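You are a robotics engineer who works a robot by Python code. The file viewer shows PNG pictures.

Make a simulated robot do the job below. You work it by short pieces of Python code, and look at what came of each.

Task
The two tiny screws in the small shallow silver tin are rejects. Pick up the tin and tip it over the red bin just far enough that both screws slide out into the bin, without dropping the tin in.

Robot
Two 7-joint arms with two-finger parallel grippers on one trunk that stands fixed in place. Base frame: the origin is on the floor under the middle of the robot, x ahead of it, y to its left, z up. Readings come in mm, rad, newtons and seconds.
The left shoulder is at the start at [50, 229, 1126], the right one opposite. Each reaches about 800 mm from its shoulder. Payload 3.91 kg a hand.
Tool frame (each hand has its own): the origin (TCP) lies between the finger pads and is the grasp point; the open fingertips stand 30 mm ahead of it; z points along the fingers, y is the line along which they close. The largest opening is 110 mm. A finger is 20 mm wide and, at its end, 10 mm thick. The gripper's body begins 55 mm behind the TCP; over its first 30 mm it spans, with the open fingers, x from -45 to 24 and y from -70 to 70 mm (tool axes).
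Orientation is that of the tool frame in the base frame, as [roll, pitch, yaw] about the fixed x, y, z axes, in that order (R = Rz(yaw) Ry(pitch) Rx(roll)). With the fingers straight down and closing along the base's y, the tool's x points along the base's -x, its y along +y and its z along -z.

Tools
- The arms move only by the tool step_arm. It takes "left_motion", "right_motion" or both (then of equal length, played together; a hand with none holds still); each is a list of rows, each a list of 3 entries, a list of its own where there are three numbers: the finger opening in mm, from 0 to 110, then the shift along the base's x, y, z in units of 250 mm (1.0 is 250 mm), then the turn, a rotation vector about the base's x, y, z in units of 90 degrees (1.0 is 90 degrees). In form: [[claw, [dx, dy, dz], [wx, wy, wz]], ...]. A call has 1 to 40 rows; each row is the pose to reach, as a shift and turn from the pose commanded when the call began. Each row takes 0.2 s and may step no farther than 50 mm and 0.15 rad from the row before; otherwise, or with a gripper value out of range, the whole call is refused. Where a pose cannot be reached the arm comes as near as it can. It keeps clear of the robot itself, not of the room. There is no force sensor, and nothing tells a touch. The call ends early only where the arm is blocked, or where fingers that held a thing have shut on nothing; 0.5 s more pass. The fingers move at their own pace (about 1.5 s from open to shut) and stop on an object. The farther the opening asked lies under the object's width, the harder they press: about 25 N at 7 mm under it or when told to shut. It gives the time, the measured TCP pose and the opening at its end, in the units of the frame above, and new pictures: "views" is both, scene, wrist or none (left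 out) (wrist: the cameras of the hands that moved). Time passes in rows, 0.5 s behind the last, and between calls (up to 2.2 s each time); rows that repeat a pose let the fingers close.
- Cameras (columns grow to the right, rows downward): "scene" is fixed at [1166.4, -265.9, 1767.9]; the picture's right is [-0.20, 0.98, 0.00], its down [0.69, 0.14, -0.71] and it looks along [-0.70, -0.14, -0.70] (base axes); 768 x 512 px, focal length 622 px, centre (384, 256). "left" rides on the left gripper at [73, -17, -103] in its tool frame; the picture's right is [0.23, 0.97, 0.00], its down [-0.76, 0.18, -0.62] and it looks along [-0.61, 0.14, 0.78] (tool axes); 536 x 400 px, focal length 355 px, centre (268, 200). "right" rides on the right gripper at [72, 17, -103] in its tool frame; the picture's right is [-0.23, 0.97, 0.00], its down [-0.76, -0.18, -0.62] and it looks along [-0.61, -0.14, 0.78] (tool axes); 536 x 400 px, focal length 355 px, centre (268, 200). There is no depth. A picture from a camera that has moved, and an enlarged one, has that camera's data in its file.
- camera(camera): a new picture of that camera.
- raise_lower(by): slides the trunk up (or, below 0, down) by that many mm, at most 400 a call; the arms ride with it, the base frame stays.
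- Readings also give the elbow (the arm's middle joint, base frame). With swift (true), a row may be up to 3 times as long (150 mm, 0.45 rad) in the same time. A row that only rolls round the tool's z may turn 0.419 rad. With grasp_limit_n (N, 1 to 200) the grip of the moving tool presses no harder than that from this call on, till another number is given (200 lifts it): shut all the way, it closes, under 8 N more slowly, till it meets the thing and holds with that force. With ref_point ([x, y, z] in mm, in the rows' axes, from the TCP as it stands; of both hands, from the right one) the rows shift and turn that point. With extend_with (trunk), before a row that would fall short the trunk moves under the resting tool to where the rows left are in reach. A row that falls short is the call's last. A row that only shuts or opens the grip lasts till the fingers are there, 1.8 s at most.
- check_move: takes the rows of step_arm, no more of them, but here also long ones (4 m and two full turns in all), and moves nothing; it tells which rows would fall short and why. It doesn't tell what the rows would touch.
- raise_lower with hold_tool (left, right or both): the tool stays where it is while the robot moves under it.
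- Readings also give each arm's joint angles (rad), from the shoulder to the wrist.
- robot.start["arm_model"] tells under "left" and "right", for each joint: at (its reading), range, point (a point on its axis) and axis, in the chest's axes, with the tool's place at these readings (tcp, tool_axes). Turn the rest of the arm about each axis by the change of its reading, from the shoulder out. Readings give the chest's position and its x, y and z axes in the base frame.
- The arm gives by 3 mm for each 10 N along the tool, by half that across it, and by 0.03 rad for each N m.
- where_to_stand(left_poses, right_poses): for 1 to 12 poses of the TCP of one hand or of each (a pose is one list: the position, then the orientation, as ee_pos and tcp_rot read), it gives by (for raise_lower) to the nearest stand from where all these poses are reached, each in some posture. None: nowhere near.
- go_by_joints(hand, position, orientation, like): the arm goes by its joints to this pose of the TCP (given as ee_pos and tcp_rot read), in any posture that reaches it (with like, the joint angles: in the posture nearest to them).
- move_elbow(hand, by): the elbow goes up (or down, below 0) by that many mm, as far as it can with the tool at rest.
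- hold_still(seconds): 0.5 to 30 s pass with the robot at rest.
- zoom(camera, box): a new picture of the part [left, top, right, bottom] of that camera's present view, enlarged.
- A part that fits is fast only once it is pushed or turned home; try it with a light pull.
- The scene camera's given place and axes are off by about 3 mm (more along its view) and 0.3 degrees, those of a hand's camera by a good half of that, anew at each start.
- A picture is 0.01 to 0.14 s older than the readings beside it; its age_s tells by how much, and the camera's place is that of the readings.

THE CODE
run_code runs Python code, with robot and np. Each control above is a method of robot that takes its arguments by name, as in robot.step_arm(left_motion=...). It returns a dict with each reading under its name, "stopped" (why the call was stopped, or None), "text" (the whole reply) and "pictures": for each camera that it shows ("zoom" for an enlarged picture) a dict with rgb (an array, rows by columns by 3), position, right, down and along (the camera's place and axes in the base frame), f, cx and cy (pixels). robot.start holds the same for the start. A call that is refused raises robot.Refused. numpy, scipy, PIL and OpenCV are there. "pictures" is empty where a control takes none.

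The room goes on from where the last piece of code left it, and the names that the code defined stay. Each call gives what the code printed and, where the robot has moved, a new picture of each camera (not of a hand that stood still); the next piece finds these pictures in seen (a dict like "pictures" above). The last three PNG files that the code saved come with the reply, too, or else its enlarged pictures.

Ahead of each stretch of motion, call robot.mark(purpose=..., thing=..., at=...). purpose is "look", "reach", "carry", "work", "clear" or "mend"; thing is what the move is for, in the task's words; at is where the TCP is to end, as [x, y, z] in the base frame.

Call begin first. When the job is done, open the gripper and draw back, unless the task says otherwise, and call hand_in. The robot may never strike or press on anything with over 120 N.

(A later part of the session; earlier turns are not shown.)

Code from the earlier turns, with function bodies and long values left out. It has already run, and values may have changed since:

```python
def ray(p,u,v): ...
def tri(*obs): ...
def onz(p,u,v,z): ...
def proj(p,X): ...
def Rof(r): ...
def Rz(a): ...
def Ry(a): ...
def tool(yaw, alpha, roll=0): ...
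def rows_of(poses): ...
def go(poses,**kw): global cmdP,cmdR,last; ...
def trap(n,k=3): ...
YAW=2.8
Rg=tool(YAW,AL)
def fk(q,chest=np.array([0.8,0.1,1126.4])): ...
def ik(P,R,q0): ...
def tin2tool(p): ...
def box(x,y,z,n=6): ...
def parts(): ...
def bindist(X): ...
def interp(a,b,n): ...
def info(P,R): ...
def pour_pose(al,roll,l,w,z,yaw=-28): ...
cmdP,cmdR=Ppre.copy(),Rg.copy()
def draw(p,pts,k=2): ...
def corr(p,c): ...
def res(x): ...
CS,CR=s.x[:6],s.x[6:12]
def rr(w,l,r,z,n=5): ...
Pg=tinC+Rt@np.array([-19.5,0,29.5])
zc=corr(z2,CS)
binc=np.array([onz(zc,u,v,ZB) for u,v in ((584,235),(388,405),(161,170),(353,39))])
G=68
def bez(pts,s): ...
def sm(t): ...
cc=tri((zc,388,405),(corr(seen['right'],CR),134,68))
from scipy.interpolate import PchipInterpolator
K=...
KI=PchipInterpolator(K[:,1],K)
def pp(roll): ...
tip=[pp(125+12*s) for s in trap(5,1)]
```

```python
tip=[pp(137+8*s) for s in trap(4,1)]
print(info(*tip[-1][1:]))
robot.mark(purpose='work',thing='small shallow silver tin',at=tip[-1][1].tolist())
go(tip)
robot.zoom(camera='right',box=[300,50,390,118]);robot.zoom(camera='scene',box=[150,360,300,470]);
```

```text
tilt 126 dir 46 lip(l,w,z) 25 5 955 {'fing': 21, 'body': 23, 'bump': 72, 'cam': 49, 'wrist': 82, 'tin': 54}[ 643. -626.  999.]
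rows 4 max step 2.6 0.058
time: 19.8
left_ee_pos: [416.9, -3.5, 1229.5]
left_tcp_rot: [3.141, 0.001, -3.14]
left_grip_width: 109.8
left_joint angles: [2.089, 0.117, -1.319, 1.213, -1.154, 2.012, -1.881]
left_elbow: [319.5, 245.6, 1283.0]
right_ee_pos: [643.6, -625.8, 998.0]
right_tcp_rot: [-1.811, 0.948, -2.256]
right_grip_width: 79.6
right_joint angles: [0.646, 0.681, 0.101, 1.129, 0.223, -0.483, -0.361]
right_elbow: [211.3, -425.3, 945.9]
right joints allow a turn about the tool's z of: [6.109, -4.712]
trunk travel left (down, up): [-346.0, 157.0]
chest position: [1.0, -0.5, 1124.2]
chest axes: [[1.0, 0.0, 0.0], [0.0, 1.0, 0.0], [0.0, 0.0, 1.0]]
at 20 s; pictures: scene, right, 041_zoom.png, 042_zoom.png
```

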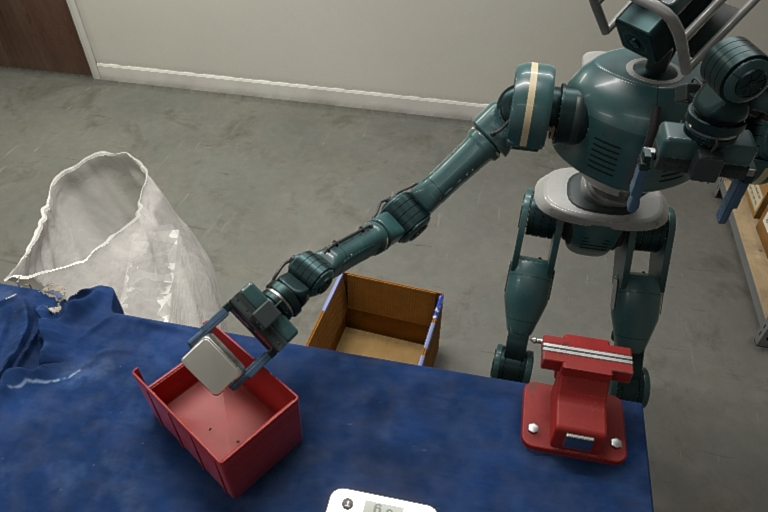

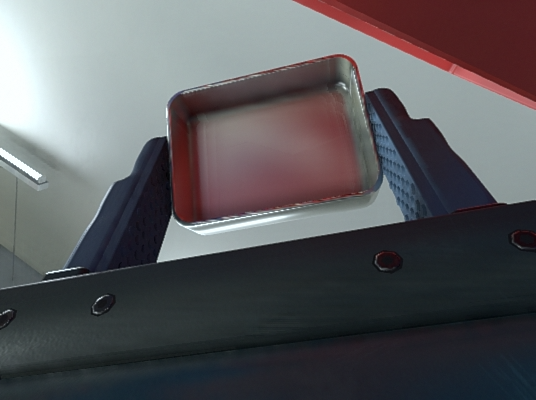

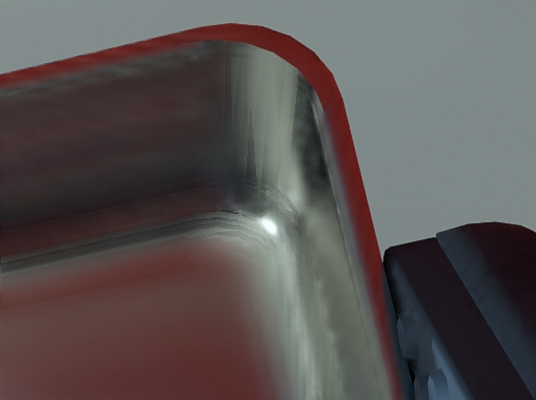

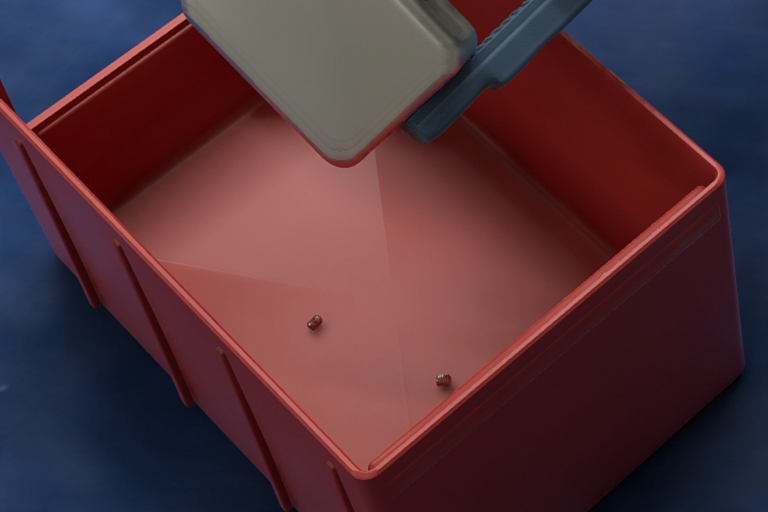

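```python
N=32
sr=np.r_[trap(22,2),np.ones(N-22)]
t=np.arange(1,N+1)/N
sp=sm((t-0.22)/0.78)
Pe=Pg+[0,0,0.3]
P1=cmdP.copy()
ctrl=[P1,P1+[3,130,15],Pe+[0,0,200],Pe+[0,0,70],Pe]
back=[]
for a_,s_,t_ in zip(sr,sp,t):
    roll=145*(1-a_);al=float(KI(roll)[0])
    P=bez(ctrl,s_)+np.array([0,0,26*sm(t_/0.3)*(1-sm((t_-0.55)/0.35))])
    back.append((G,P,tool(-28+(YAW+28)*sm(s_/0.8),al,roll)))
for g,P,R in back[1::2]: print(info(P,R))
mc=min(bindist(P+v@R.T) for g,P,R in back for v in parts().values());print(mc)
chk=robot.check_move(right_motion=rows_of(back))['text'];print(chk)
if mc>18 and 'every row' in chk:
    robot.mark(purpose='carry',thing='small shallow silver tin',at=Pe.tolist())
    go(back)
    robot.zoom(camera='scene',box=[335,380,500,490])
```

```text
tilt 117 dir 43 lip(l,w,z) 20 0 952 {'fing': 22, 'body': 29, 'bump': 76, 'cam': 55, 'wrist': 88, 'tin': 52}[ 643. -626. 1002.]
tilt 103 dir 37 lip(l,w,z) 9 -7 953 {'fing': 24, 'body': 40, 'bump': 82, 'cam': 66, 'wrist': 100, 'tin': 48}[ 643. -626. 1009.]
tilt 90 dir 31 lip(l,w,z) -2 -10 960 {'fing': 29, 'body': 49, 'bump': 87, 'cam': 77, 'wrist': 112, 'tin': 48}[ 643. -626. 1017.]
tilt 77 dir 27 lip(l,w,z) -11 -13 968 {'fing': 35, 'body': 61, 'bump': 92, 'cam': 94, 'wrist': 125, 'tin': 49}[ 643. -624. 1024.]
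tilt 65 dir 22 lip(l,w,z) -4 -21 976 {'fing': 33, 'body': 73, 'bump': 94, 'cam': 114, 'wrist': 138, 'tin': 43}[ 643. -606. 1028.]
tilt 53 dir 17 lip(l,w,z) 18 -33 987 {'fing': 29, 'body': 90, 'bump': 101, 'cam': 134, 'wrist': 152, 'tin': 39}[ 644. -572. 1032.]
tilt 41 dir 13 lip(l,w,z) 55 -49 999 {'fing': 36, 'body': 109, 'bump': 117, 'cam': 155, 'wrist': 172, 'tin': 41}[ 645. -526. 1036.]
tilt 30 dir 10 lip(l,w,z) 101 -64 1008 {'fing': 48, 'body': 126, 'bump': 136, 'cam': 173, 'wrist': 190, 'tin': 44}[ 646. -476. 1037.]
tilt 18 dir 6 lip(l,w,z) 149 -78 1010 {'fing': 60, 'body': 133, 'bump': 149, 'cam': 182, 'wrist': 197, 'tin': 59}[ 647. -427. 1030.]
tilt 6 dir 2 lip(l,w,z) 195 -90 998 {'fing': 76, 'body': 127, 'bump': 154, 'cam': 181, 'wrist': 192, 'tin': 86}[ 648. -388. 1010.]
tilt 0 dir -92 lip(l,w,z) 227 -100 969 {'fing': 94, 'body': 117, 'bump': 154, 'cam': 171, 'wrist': 180, 'tin': 108}[ 649. -362.  976.]
tilt 0 dir -92 lip(l,w,z) 242 -107 929 {'fing': 109, 'body': 110, 'bump': 157, 'cam': 154, 'wrist': 168, 'tin': 123}[ 649. -347.  937.]
tilt 0 dir -91 lip(l,w,z) 248 -110 891 {'fing': 115, 'body': 107, 'bump': 162, 'cam': 142, 'wrist': 158, 'tin': 129}[ 649. -341.  899.]
tilt 0 dir -91 lip(l,w,z) 249 -111 862 {'fing': 116, 'body': 108, 'bump': 164, 'cam': 137, 'wrist': 151, 'tin': 131}[ 649. -340.  870.]
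tilt 0 dir -91 lip(l,w,z) 249 -111 847 {'fing': 117, 'body': 108, 'bump': 164, 'cam': 134, 'wrist': 150, 'tin': 131}[ 649. -339.  854.]
tilt 0 dir -91 lip(l,w,z) 249 -111 841 {'fing': 117, 'body': 108, 'bump': 164, 'cam': 133, 'wrist': 149, 'tin': 131}[ 649. -339.  849.]
21.14911669570725
rows 32 max step 25.6 0.168
every row is in reach
rows 32 max step 25.6 0.168
Traceback (most recent call last):
  File "code21", line 19, in <module>
    go(back)
    ~~^^^^^^
  File "code5", line 18, in go
    last=robot.step_arm(right_motion=rows_of(poses),**kw)
Refused: row 15 steps farther than a row can; nothing moved
at 20 s; pictures: scene
```

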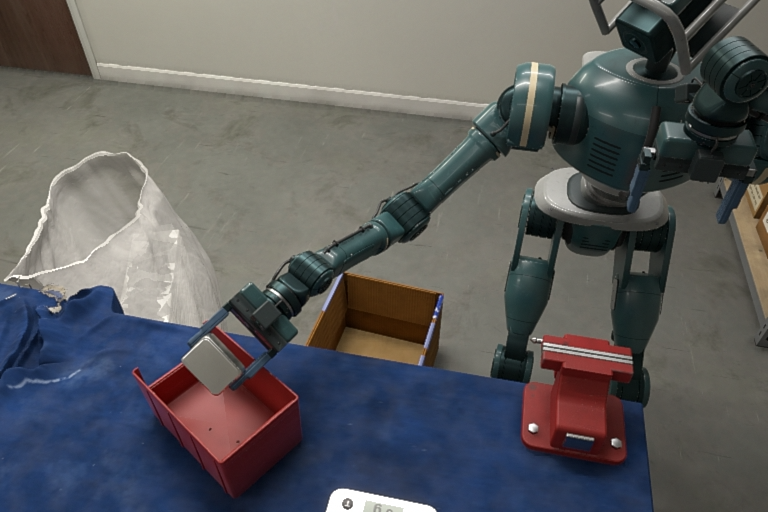

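```python
N=35
sr=np.r_[trap(25,2),np.ones(N-25)]
t=np.arange(1,N+1)/N
sp=sm((t-0.22)/0.78)
back=[]
for a_,s_,t_ in zip(sr,sp,t):
    roll=145*(1-a_);al=float(KI(roll)[0])
    P=bez(ctrl,s_)+np.array([0,0,27*sm(t_/0.3)*(1-sm((t_-0.55)/0.35))])
    back.append((G,P,tool(-28+(YAW+28)*sm((t_-0.25)/0.6),al,roll)))
mc=min(bindist(P+v@R.T) for g,P,R in back for v in parts().values());print(mc)
chk=robot.check_move(right_motion=rows_of(back))['text'];print(chk)
if mc>18 and 'every row' in chk:
    robot.mark(purpose='carry',thing='small shallow silver tin',at=Pe.tolist())
    go(back)
    robot.zoom(camera='scene',box=[335,380,500,490])
```

```text
21.07973375094238
rows 35 max step 23.4 0.136
every row is in reach
rows 35 max step 23.4 0.136
time: 27.1
left_ee_pos: [416.9, -3.5, 1229.5]
left_tcp_rot: [3.141, 0.001, -3.14]
left_grip_width: 109.8
left_joint angles: [2.089, 0.117, -1.319, 1.213, -1.155, 2.012, -1.881]
left_elbow: [319.5, 245.6, 1283.0]
right_ee_pos: [648.1, -338.7, 849.6]
right_tcp_rot: [3.142, -0.959, 0.044]
right_grip_width: 79.6
right_joint angles: [0.815, 0.862, -0.949, 1.426, 0.581, -0.651, -2.477]
right_elbow: [214.2, -453.7, 986.3]
right joints allow a turn about the tool's z of: [5.411, -2.094]
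trunk travel left (down, up): [-346.0, 157.0]
chest position: [1.0, -0.5, 1124.2]
chest axes: [[1.0, 0.0, 0.0], [0.0, 1.0, 0.0], [0.0, 0.0, 1.0]]
at 27 s; pictures: scene, right, 049_zoom.png
```

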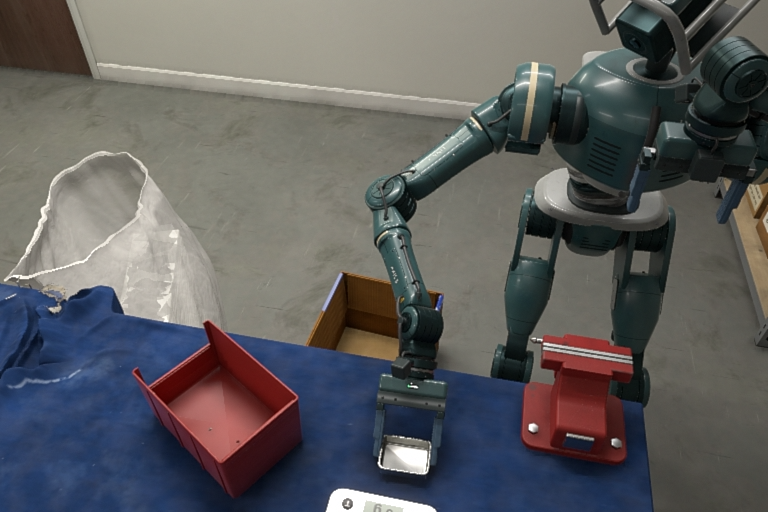

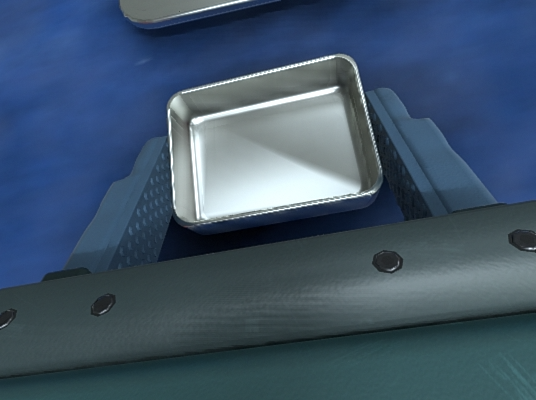

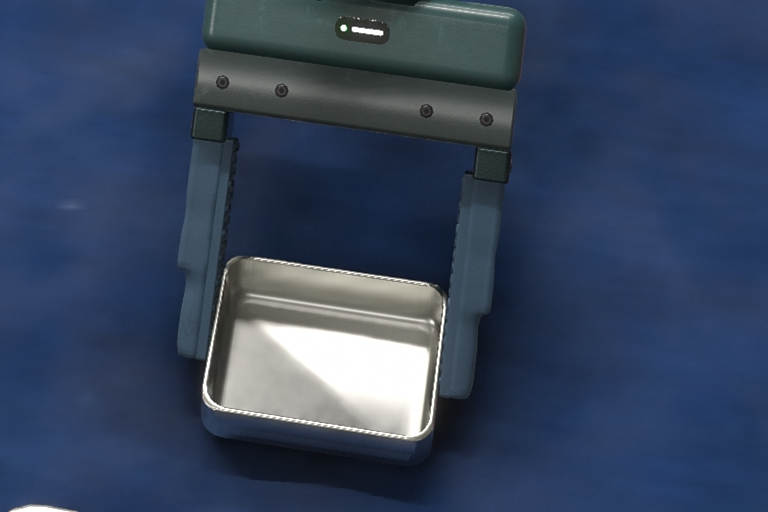

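```python
Pend=Pg+np.array([-90,-4,130.])
out=[(102,cmdP.copy(),Rg)]+[(110,cmdP+(Pend-cmdP)*s,Rg) for s in trap(7,2)]
chk=robot.check_move(right_motion=rows_of(out))['text'];print(chk)
assert 'every row' in chk
robot.mark(purpose='clear',thing='small shallow silver tin',at=Pend.tolist())
go(out)
robot.zoom(camera='scene',box=[350,420,470,500]);robot.zoom(camera='scene',box=[150,360,300,470]);
```

```text
rows 8 max step 31.6 0.0
every row is in reach
rows 8 max step 31.6 0.0
time: 29.5
left_ee_pos: [416.7, -3.5, 1229.6]
left_tcp_rot: [3.141, 0.001, -3.14]
left_grip_width: 109.8
left_joint angles: [2.089, 0.117, -1.319, 1.213, -1.155, 2.012, -1.881]
left_elbow: [319.5, 245.6, 1283.0]
right_ee_pos: [561.5, -344.0, 977.9]
right_tcp_rot: [3.14, -0.963, 0.052]
right_grip_width: 109.4
right_joint angles: [0.836, 1.199, -0.819, 1.941, 0.759, -0.927, -2.393]
right_elbow: [155.5, -512.5, 1052.0]
right joints allow a turn about the tool's z of: [6.283, -0.698]
trunk travel left (down, up): [-346.0, 157.0]
chest position: [0.9, -0.5, 1124.2]
chest axes: [[1.0, 0.0, 0.0001], [0.0, 1.0, 0.0], [-0.0001, 0.0, 1.0]]
at 30 s; pictures: scene, right, 053_zoom.png, 054_zoom.png
```

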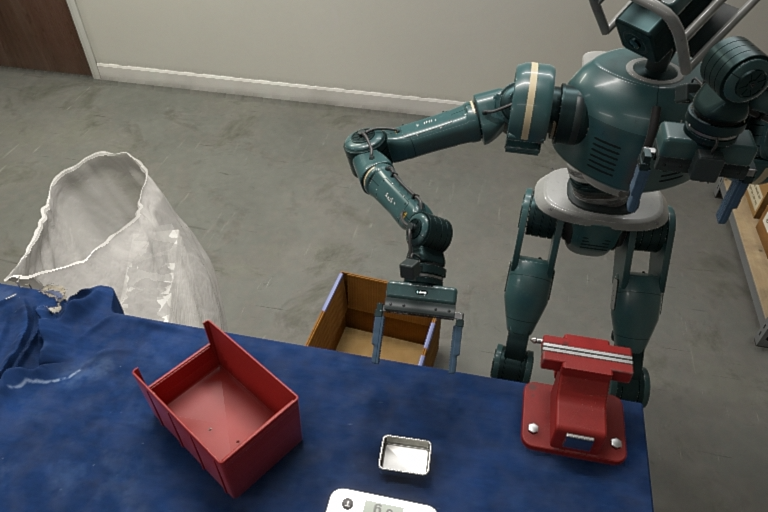

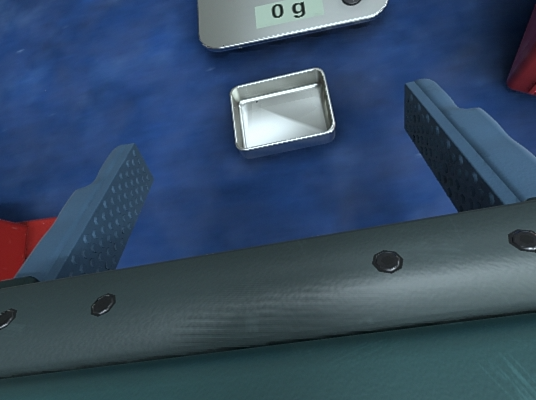

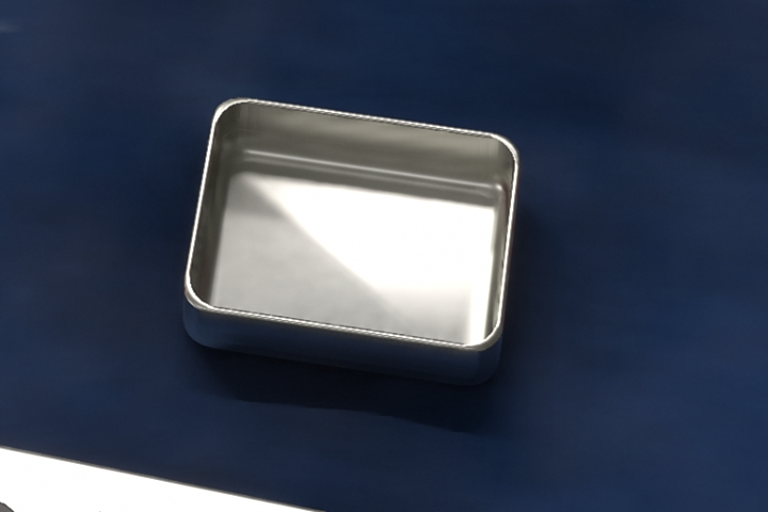

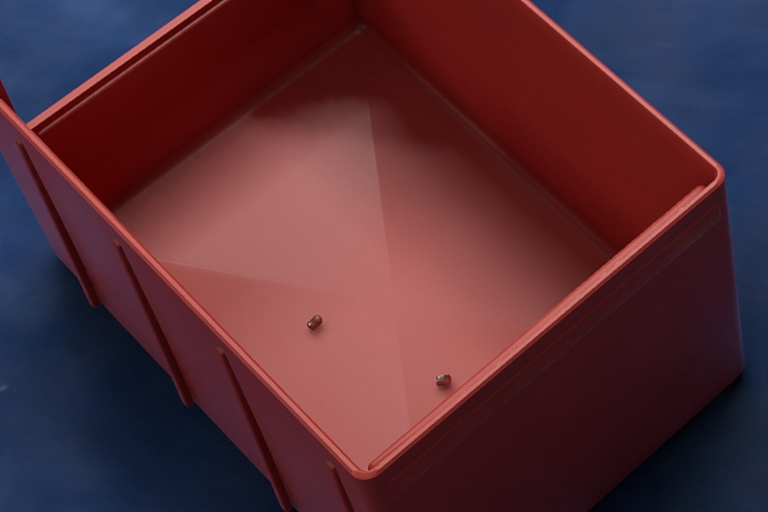

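Request:
hand_in()

```text
Handed in.
```

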